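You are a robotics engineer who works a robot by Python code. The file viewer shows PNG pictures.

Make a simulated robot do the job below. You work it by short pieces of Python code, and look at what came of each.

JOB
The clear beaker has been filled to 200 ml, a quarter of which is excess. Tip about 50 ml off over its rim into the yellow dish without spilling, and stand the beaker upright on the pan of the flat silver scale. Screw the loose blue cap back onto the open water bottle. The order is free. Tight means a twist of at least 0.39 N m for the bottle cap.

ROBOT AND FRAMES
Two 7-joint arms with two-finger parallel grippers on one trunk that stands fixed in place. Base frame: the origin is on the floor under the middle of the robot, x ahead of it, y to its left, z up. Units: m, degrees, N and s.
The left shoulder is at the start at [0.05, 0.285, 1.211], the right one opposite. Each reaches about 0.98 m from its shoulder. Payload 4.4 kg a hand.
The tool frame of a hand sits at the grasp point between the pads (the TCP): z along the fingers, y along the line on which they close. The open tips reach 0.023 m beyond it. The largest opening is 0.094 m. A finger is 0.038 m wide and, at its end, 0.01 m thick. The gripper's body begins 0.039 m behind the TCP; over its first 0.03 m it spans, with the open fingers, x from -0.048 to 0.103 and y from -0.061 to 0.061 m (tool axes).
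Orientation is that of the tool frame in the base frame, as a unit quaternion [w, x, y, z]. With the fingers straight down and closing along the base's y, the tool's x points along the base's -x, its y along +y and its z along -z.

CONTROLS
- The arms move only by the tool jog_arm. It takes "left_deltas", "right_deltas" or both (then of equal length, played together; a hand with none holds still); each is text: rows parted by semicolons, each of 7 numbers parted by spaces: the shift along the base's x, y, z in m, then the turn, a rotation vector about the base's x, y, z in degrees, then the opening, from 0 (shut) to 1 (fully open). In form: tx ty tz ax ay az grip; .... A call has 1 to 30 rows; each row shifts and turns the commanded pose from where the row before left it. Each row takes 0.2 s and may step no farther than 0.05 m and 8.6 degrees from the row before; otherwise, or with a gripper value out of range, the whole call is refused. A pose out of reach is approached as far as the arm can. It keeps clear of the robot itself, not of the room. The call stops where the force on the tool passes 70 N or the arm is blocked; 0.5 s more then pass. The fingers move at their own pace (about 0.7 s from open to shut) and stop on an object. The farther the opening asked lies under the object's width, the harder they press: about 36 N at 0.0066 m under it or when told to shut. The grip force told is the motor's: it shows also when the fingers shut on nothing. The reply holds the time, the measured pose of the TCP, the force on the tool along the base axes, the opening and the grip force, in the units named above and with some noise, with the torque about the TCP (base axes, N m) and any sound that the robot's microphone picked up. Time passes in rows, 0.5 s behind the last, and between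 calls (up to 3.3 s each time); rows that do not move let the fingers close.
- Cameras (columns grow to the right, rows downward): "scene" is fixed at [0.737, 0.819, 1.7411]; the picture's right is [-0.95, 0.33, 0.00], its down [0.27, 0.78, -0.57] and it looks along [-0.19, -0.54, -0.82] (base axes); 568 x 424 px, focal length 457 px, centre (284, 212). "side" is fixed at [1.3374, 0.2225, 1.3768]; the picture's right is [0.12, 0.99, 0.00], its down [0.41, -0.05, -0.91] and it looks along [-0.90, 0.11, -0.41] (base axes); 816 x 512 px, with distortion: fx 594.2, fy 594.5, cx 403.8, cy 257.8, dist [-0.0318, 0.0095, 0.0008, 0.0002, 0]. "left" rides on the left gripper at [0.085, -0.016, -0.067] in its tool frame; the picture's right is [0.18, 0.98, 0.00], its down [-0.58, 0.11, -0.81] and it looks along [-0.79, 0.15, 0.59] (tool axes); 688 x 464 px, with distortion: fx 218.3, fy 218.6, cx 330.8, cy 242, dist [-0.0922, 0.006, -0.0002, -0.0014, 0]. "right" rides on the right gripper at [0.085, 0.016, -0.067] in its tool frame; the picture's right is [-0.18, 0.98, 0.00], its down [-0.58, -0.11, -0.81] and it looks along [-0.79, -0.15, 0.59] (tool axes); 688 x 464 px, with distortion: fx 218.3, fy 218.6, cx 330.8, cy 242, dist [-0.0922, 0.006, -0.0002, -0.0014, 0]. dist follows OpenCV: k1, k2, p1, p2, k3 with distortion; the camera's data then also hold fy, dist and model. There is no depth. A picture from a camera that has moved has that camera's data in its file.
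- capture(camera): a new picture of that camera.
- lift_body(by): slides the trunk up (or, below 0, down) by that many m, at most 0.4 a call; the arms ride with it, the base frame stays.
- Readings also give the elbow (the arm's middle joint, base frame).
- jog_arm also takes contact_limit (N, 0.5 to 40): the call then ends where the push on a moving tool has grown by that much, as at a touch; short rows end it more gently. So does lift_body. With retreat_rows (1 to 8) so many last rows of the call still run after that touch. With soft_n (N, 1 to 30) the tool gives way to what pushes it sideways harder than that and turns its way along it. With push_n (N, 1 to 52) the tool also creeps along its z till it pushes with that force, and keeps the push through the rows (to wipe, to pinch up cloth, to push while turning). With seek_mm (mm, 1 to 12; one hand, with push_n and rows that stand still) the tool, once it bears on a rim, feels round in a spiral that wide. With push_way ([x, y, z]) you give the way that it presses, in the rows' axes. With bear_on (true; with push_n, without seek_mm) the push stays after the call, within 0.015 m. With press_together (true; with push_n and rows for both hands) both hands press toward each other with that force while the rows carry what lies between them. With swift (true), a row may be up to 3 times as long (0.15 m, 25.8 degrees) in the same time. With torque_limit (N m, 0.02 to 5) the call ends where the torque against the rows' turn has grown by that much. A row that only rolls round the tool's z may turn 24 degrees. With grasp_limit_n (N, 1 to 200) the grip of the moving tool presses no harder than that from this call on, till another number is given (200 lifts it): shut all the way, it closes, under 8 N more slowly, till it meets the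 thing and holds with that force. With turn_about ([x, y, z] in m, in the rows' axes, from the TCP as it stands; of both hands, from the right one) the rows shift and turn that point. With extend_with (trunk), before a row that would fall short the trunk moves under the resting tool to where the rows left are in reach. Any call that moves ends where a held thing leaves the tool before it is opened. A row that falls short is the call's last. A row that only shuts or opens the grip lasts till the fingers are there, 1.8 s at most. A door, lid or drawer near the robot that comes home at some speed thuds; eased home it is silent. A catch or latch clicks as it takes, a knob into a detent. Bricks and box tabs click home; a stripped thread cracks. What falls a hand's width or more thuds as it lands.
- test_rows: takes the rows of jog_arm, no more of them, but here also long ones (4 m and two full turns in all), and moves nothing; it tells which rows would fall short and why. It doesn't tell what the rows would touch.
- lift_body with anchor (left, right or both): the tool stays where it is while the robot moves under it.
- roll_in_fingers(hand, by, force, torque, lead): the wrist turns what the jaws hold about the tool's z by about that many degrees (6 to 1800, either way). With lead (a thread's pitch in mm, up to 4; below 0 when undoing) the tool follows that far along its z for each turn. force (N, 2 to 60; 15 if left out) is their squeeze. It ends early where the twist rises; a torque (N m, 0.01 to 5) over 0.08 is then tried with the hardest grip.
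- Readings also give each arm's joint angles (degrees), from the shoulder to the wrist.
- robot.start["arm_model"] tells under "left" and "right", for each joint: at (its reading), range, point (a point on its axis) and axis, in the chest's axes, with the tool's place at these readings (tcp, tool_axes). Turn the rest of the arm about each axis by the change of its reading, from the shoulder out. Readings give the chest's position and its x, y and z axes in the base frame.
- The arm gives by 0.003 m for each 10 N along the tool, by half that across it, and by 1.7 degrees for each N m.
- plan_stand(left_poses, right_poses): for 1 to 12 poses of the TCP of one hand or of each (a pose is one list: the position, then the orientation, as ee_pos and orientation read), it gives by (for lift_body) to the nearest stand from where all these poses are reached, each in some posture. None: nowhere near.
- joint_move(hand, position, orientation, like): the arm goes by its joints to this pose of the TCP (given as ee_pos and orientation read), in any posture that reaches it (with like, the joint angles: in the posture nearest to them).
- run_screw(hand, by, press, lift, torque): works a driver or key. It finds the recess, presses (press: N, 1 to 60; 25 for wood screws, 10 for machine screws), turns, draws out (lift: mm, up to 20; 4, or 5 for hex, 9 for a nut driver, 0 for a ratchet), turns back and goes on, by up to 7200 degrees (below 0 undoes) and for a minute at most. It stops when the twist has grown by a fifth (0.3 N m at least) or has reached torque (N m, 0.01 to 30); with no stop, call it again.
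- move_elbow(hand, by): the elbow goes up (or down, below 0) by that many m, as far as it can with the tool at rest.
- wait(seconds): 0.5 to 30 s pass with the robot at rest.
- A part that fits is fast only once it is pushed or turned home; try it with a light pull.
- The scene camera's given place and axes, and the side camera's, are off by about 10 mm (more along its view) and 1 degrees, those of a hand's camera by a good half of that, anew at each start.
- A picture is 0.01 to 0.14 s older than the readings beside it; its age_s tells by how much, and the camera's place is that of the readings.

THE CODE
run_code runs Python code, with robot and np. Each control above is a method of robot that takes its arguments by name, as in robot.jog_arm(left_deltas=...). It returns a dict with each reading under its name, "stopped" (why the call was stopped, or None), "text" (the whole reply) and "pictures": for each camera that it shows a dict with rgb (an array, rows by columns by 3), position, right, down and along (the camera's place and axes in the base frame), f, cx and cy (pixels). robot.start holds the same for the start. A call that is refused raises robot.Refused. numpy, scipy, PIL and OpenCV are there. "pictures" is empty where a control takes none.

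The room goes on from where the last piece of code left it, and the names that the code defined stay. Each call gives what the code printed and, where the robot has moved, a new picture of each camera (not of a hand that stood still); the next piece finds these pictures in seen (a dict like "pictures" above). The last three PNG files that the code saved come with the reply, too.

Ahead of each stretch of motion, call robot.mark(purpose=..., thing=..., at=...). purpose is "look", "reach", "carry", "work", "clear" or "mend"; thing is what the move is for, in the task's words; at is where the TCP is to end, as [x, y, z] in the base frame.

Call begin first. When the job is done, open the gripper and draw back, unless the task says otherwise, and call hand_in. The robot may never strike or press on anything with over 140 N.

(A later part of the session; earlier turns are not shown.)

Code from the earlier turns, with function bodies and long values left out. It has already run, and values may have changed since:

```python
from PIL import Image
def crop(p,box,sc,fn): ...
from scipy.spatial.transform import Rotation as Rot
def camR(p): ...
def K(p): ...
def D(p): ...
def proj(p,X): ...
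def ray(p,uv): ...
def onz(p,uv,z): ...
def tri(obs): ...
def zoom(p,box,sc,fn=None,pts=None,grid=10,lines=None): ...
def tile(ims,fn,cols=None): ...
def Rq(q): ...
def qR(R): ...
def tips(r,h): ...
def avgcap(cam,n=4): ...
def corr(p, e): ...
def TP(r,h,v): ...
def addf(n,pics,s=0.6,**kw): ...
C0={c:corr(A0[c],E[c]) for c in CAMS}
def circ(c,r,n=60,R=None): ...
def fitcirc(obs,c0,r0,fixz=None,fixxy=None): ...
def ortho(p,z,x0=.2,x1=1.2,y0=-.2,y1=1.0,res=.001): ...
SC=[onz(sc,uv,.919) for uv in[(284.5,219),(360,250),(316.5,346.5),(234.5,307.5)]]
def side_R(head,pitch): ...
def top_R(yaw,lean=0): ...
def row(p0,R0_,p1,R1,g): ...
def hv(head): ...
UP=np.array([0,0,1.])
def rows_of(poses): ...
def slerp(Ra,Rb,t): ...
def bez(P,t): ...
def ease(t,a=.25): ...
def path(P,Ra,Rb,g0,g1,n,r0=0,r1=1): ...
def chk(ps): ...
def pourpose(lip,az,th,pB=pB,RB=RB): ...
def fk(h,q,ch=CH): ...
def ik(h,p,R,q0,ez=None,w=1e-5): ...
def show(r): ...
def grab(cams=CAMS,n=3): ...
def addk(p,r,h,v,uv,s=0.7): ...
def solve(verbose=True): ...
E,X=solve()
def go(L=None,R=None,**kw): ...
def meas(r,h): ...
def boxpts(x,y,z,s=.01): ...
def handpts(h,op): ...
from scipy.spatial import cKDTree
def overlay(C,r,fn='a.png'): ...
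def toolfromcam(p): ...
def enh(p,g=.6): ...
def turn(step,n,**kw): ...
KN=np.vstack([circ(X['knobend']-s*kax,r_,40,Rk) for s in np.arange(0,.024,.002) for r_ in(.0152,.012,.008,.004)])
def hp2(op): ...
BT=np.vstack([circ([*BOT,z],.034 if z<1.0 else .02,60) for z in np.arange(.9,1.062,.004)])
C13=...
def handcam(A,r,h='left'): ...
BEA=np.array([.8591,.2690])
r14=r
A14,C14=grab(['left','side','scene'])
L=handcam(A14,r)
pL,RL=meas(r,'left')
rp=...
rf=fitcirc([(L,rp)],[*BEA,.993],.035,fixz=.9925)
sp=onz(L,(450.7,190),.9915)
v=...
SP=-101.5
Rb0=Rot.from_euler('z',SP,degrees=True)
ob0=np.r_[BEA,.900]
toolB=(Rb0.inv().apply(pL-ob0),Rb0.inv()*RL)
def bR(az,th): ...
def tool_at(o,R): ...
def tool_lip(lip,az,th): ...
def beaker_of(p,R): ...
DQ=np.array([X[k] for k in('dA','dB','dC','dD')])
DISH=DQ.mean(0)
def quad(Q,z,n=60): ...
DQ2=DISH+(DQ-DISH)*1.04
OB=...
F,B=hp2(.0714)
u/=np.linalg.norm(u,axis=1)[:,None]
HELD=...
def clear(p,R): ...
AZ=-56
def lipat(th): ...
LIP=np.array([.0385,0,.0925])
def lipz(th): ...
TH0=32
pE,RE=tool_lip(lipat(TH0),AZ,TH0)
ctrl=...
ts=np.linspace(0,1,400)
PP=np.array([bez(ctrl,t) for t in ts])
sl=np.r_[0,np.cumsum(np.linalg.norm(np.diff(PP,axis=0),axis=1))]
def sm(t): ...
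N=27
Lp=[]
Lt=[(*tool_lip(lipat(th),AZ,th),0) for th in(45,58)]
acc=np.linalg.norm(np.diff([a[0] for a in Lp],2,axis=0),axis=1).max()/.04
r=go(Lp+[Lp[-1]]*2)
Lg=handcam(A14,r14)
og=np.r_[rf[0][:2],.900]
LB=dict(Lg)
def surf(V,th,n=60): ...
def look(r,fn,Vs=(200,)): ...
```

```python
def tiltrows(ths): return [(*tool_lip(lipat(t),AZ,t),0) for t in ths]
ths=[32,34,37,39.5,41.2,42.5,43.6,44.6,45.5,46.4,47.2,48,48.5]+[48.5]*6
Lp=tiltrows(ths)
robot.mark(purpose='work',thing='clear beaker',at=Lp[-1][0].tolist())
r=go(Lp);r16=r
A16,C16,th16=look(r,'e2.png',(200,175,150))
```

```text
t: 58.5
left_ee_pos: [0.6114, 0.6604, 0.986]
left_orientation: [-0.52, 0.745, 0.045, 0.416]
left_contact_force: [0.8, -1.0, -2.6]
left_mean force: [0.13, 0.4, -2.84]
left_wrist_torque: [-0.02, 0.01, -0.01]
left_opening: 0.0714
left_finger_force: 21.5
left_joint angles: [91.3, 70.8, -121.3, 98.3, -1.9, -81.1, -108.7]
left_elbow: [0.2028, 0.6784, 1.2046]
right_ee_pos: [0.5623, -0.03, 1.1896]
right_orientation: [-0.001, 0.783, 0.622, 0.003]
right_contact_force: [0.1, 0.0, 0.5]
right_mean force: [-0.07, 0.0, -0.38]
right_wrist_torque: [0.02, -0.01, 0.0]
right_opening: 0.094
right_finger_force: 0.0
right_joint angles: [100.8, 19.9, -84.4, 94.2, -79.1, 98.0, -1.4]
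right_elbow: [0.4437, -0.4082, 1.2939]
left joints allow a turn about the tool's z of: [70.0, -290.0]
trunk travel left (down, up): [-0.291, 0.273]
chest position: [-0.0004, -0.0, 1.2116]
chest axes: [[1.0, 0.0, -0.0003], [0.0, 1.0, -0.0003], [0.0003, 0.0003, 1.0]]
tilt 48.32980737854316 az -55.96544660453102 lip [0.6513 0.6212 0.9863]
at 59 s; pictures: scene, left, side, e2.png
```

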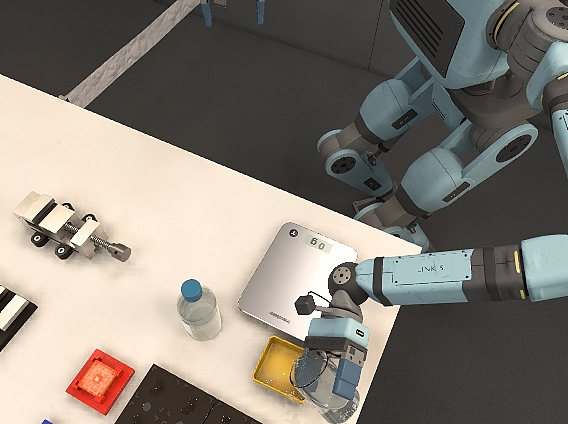

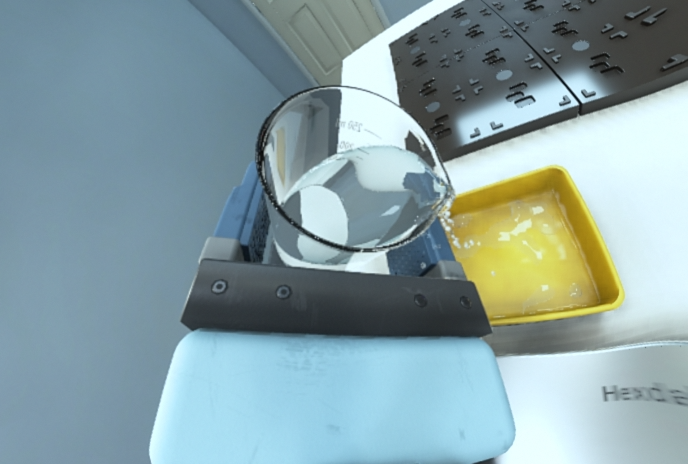

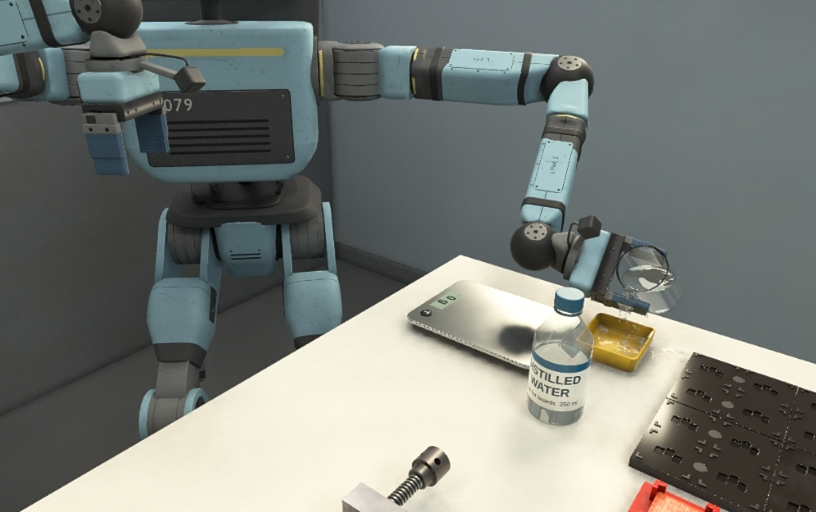

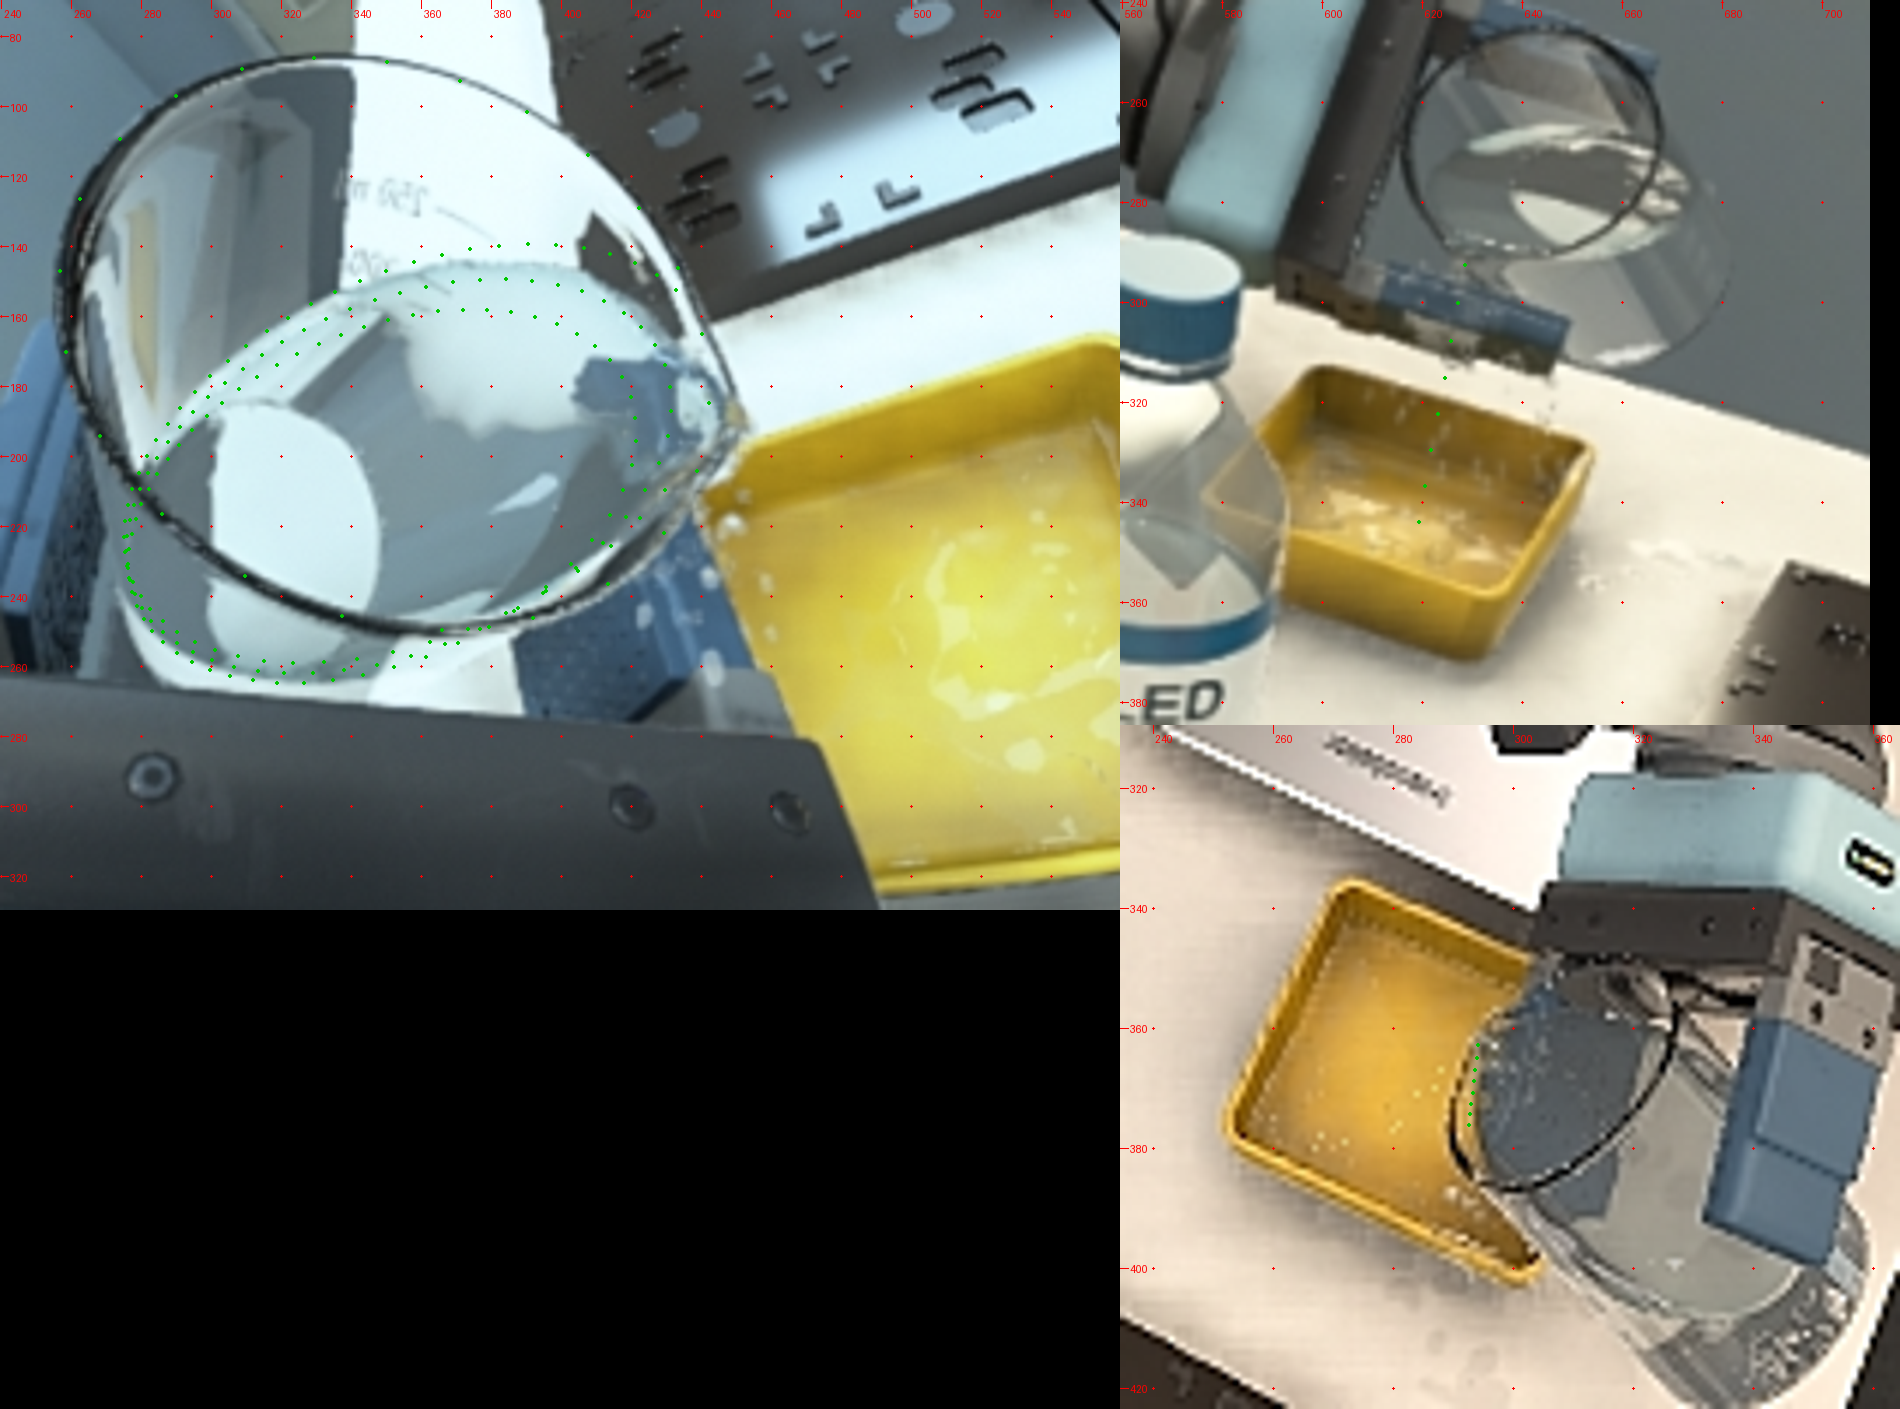

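```python
A17,C17=grab(['left','side','scene'],3)
tile([zoom(C['side'],(585,270,705,380),8,grid=20) for C in(C16,C17)],'f1.png')
tile([zoom(C['scene'],(245,330,365,424),8,grid=20) for C in(C16,C17)],'f2.png')
tile([zoom(C['left'],(390,150,640,340),4,grid=20) for C in(C16,C17)],'f3.png')
print(robot.capture(camera='side')['text'])
```

```text
taken
at 65 s; pictures: f1.png, f2.png, f3.png
```

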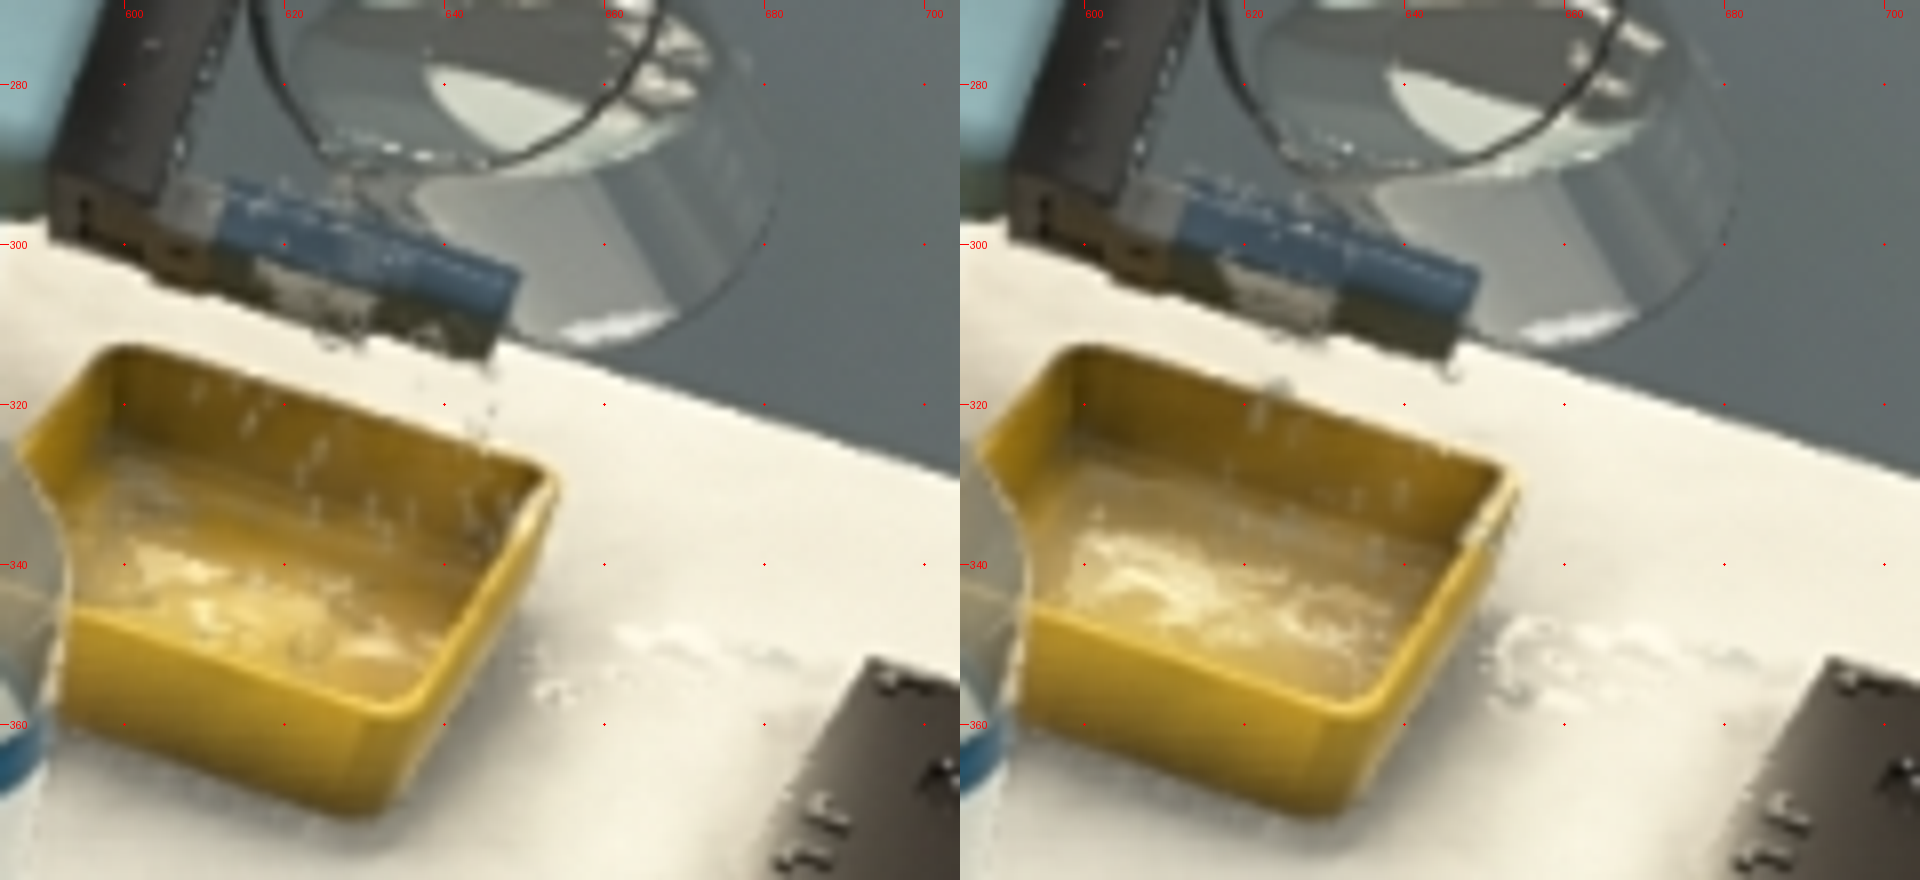

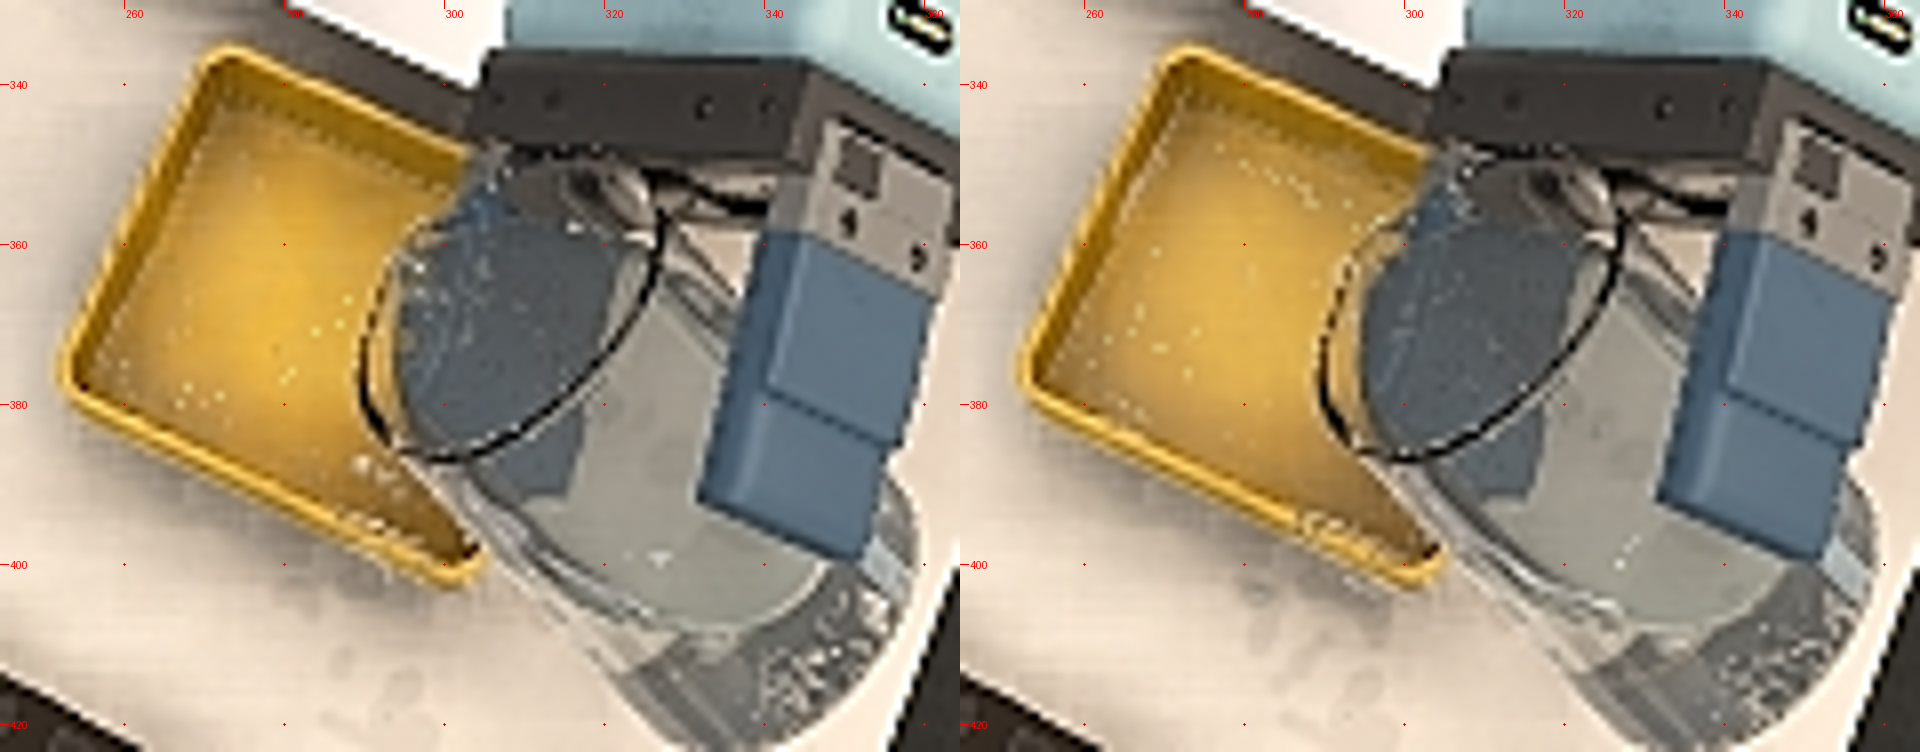

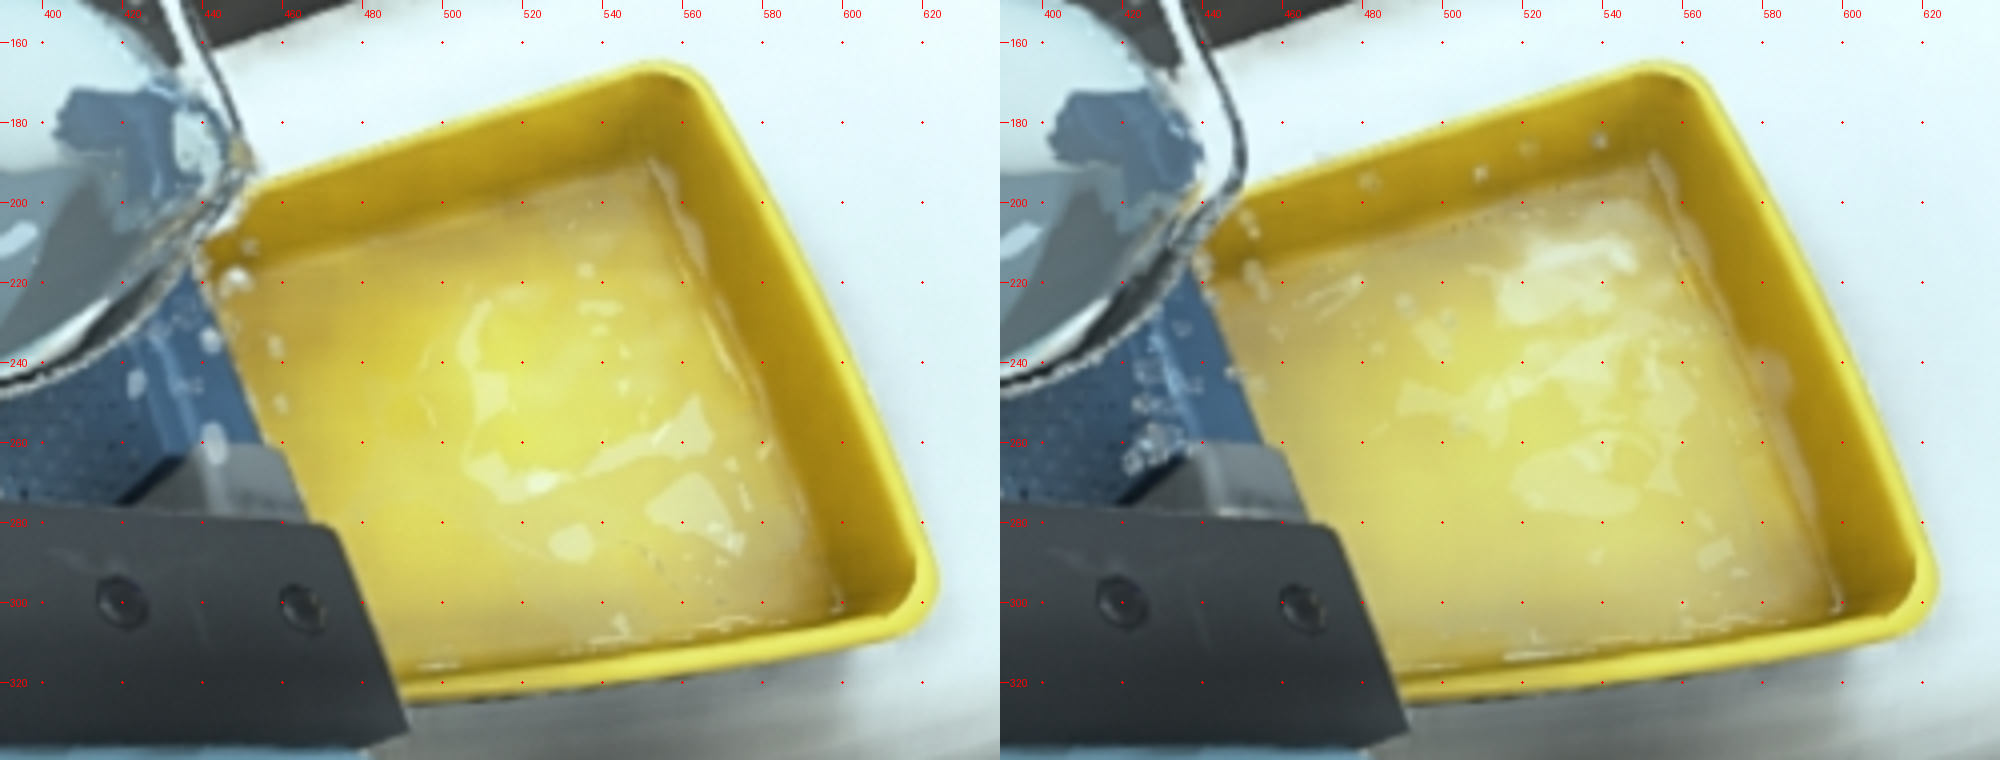

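```python
lip_old=lipat(48.5)
def lipz(th): return np.interp(th,[0,15,30,40,45,50,55,60,65],[1.052,1.038,1.021,1.008,1.001,.994,.987,.982,.979])
def lipat(th): return np.r_[(lip_old+.029*hv(-43)-.014*hv(47))[:2],lipz(th)]
Lp=[(*tool_lip(lip_old+(lipat(48.5)-lip_old)*np.array([s,s,min(1,1.5*s)]),AZ,48.5),0) for s in(0,.12,.38,.66,.89,1)]
cl=[clear(p,R) for p,R,g in Lp];print(cl)
assert min(min(c.values()) for c in cl)>.006
robot.mark(purpose='mend',thing='clear beaker',at=Lp[-1][0].tolist())
r=go(Lp);r18=r
A18,C18,th18=look(r,'e3.png',(200,175,150))
for th in(30,40,45,50,53,56): print(th,clear(*tool_lip(lipat(th),AZ,th)))
```

```text
[{'scale': 0.025, 'dish': 0.013, 'bottle': 0.137, 'knob': 0.361, 'table': 0.028}, {'scale': 0.024, 'dish': 0.014, 'bottle': 0.134, 'knob': 0.359, 'table': 0.03}, {'scale': 0.024, 'dish': 0.018, 'bottle': 0.127, 'knob': 0.353, 'table': 0.033}, {'scale': 0.027, 'dish': 0.018, 'bottle': 0.12, 'knob': 0.347, 'table': 0.037}, {'scale': 0.027, 'dish': 0.014, 'bottle': 0.114, 'knob': 0.341, 'table': 0.037}, {'scale': 0.027, 'dish': 0.013, 'bottle': 0.111, 'knob': 0.338, 'table': 0.037}]
t: 66.3
left_ee_pos: [0.6225, 0.628, 0.9952]
left_orientation: [-0.521, 0.744, 0.046, 0.415]
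left_contact_force: [-0.8, -0.5, -2.5]
left_wrist_torque: [-0.04, 0.0, 0.01]
left_opening: 0.0714
left_finger_force: 21.5
left_joint angles: [91.2, 68.2, -119.9, 99.5, -0.3, -84.6, -109.9]
left_elbow: [0.2212, 0.6684, 1.2054]
right_ee_pos: [0.5623, -0.0301, 1.1896]
right_orientation: [-0.001, 0.783, 0.622, 0.003]
right_contact_force: [-1.2, -0.1, -0.2]
right_wrist_torque: [0.0, -0.02, 0.0]
right_opening: 0.094
right_finger_force: 0.1
right_joint angles: [100.8, 19.9, -84.4, 94.2, -79.1, 98.0, -1.4]
right_elbow: [0.4437, -0.4082, 1.2939]
left joints allow a turn about the tool's z of: [70.0, -300.0]
trunk travel left (down, up): [-0.291, 0.273]
chest position: [-0.0005, -0.0, 1.2116]
chest axes: [[1.0, 0.0, -0.0003], [0.0, 1.0, -0.0004], [0.0003, 0.0004, 1.0]]
tilt 48.39671918639572 az -55.8258880156769 lip [0.6626 0.5889 0.9955]
30 {'scale': 0.046, 'dish': 0.022, 'bottle': 0.125, 'knob': 0.348, 'table': 0.042}
40 {'scale': 0.036, 'dish': 0.015, 'bottle': 0.126, 'knob': 0.346, 'table': 0.039}
45 {'scale': 0.03, 'dish': 0.013, 'bottle': 0.117, 'knob': 0.345, 'table': 0.037}
50 {'scale': 0.025, 'dish': 0.013, 'bottle': 0.109, 'knob': 0.335, 'table': 0.036}
53 {'scale': 0.022, 'dish': 0.014, 'bottle': 0.105, 'knob': 0.328, 'table': 0.036}
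56 {'scale': 0.02, 'dish': 0.016, 'bottle': 0.101, 'knob': 0.322, 'table': 0.036}
at 67 s; pictures: scene, left, side, e3.png
```

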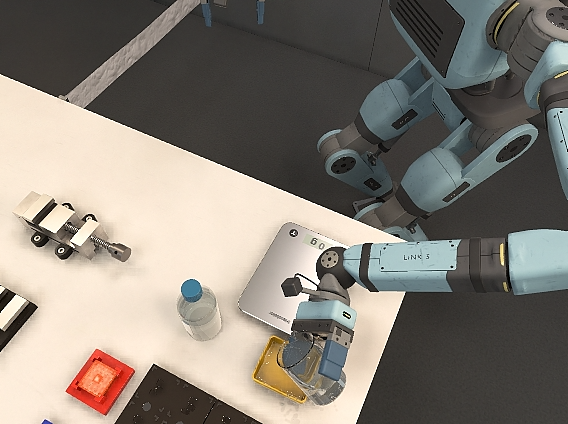

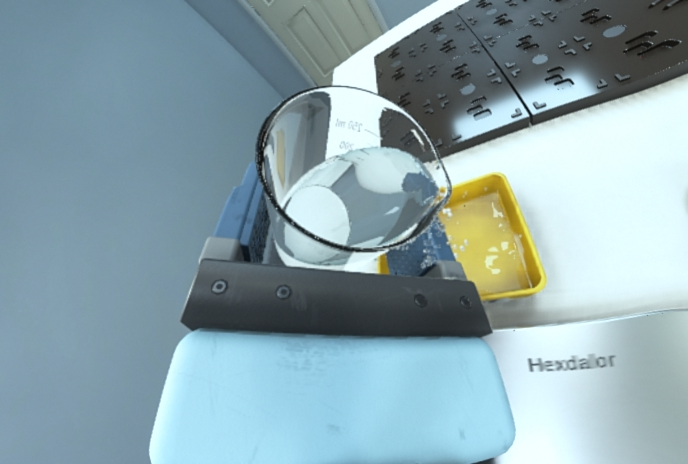

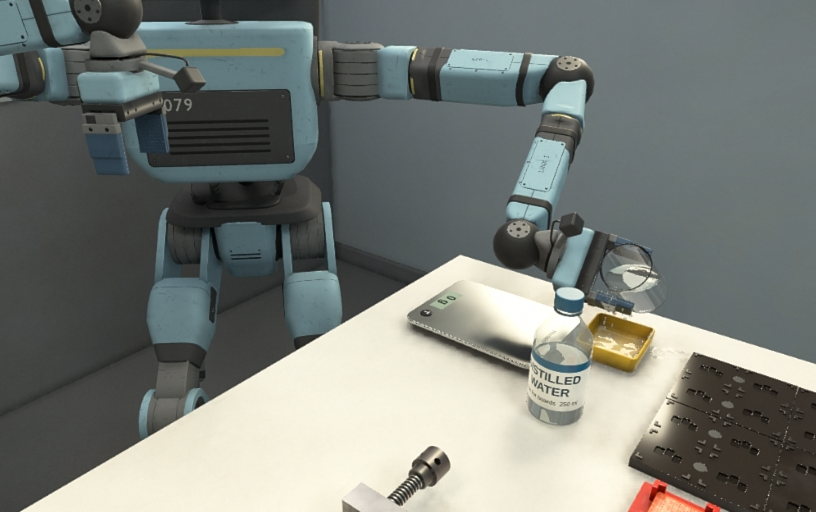

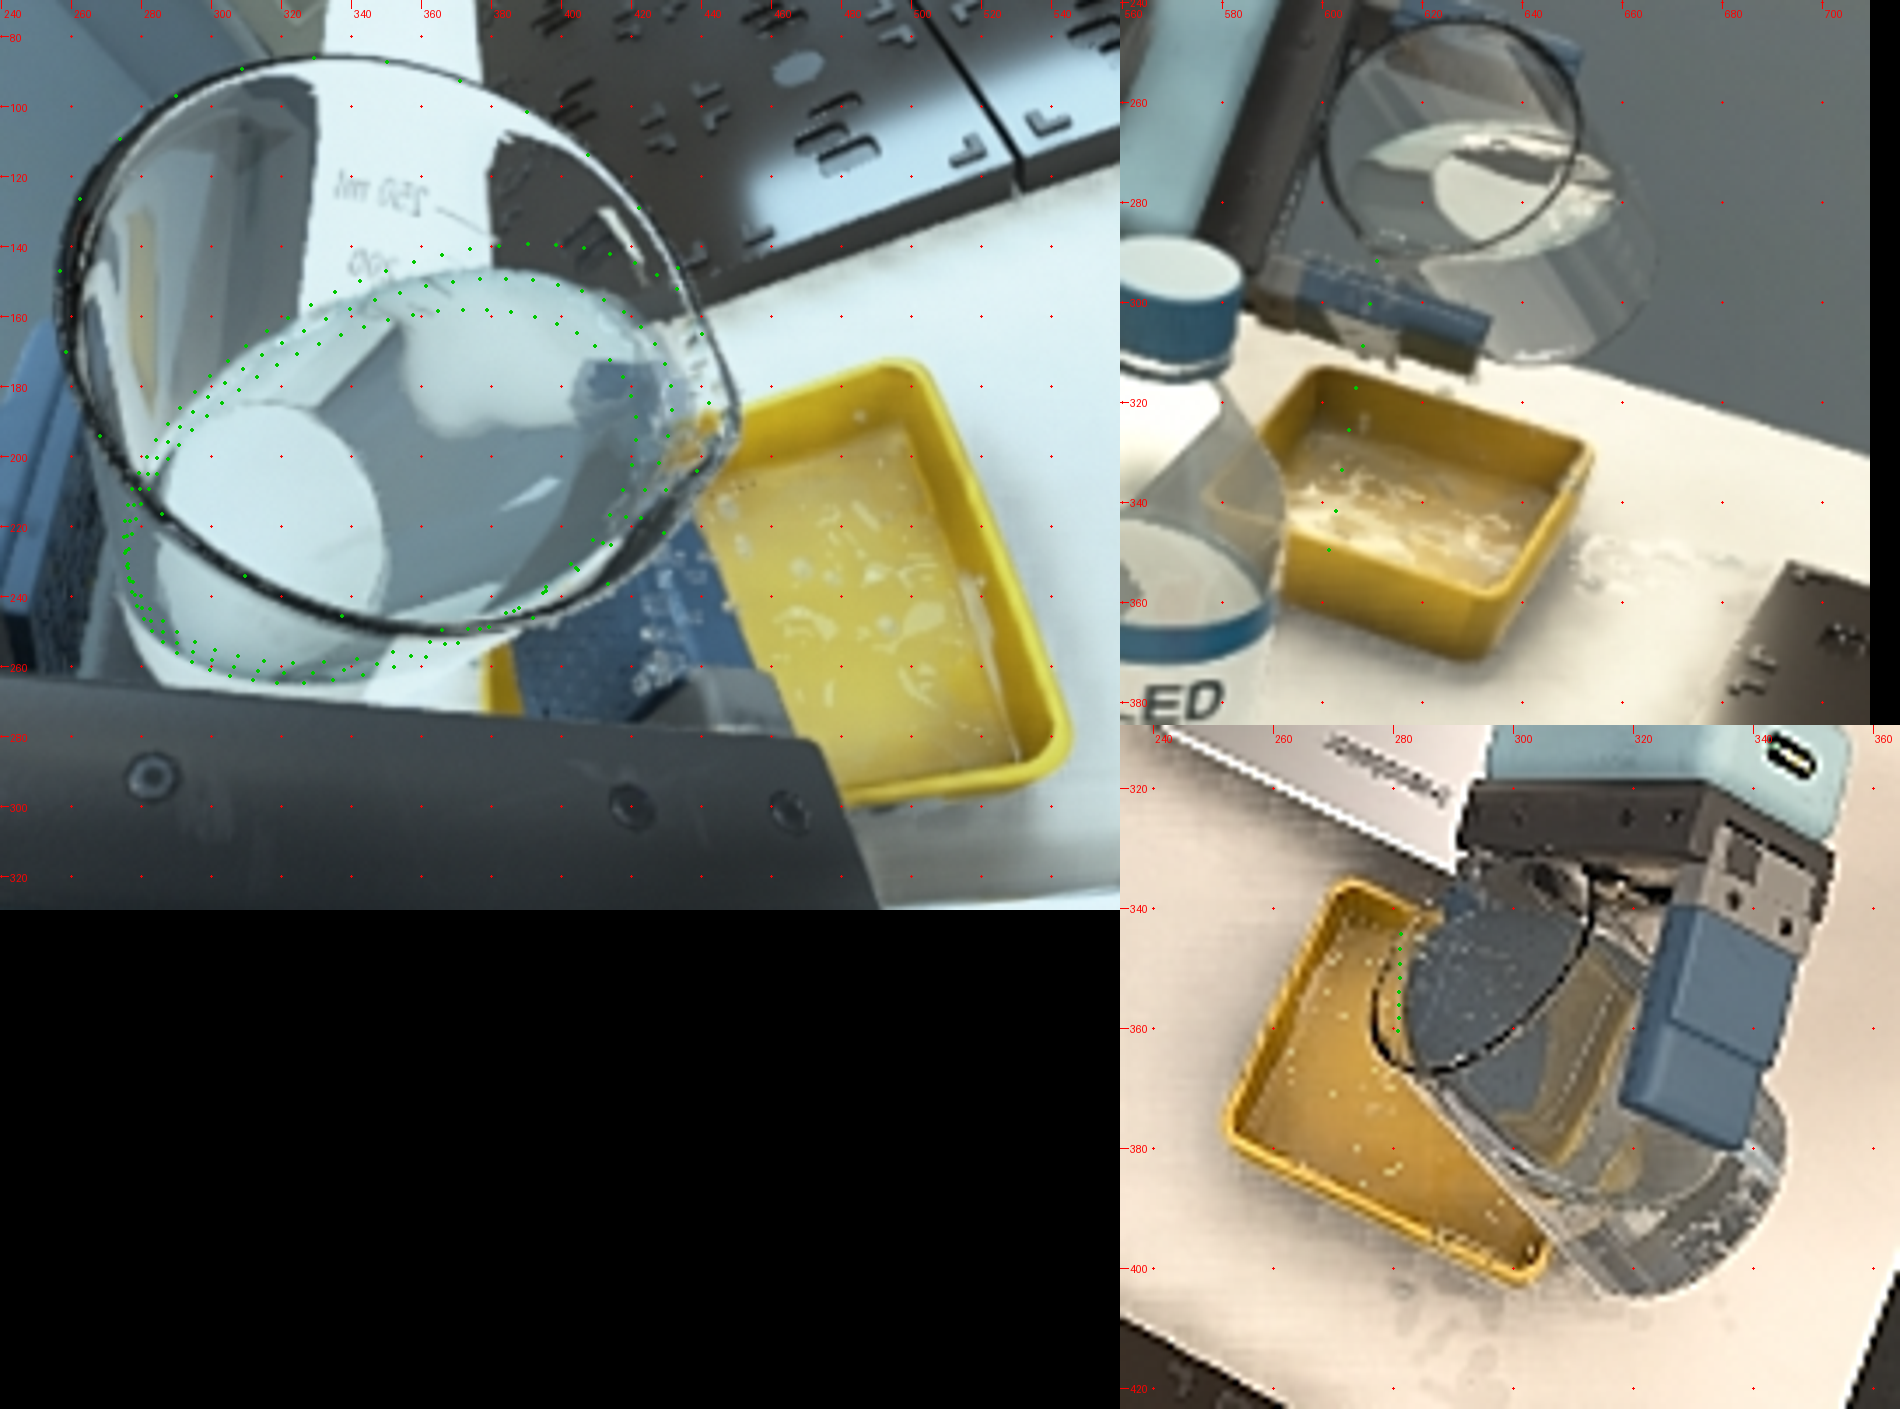

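```python
A19,C19,th19=look(r,'e4.png',(175,150))
tile([zoom(C['left'],(360,150,580,340),4.5,grid=20) for C in(C18,C19)],'f3.png')
def dimg(a,b,g=4):
    q=dict(a);A_=np.asarray(a['rgb'],float);B_=np.asarray(b['rgb'],float);k=np.median((A_+1)/(B_+1),axis=(0,1));q['rgb']=np.clip(128+g*(A_-B_*k),0,255);return q
tile([zoom(dimg(C19['side'],C13['side']),(560,280,710,385),6.5,grid=20),zoom(dimg(C19['scene'],C0['scene']),(235,315,365,424),6.5,grid=20)],'f2.png')
```

```text
tilt 48.39671918639572 az -55.8258880156769 lip [0.6626 0.5889 0.9955]
at 71 s; pictures: e4.png, f3.png, f2.png
```

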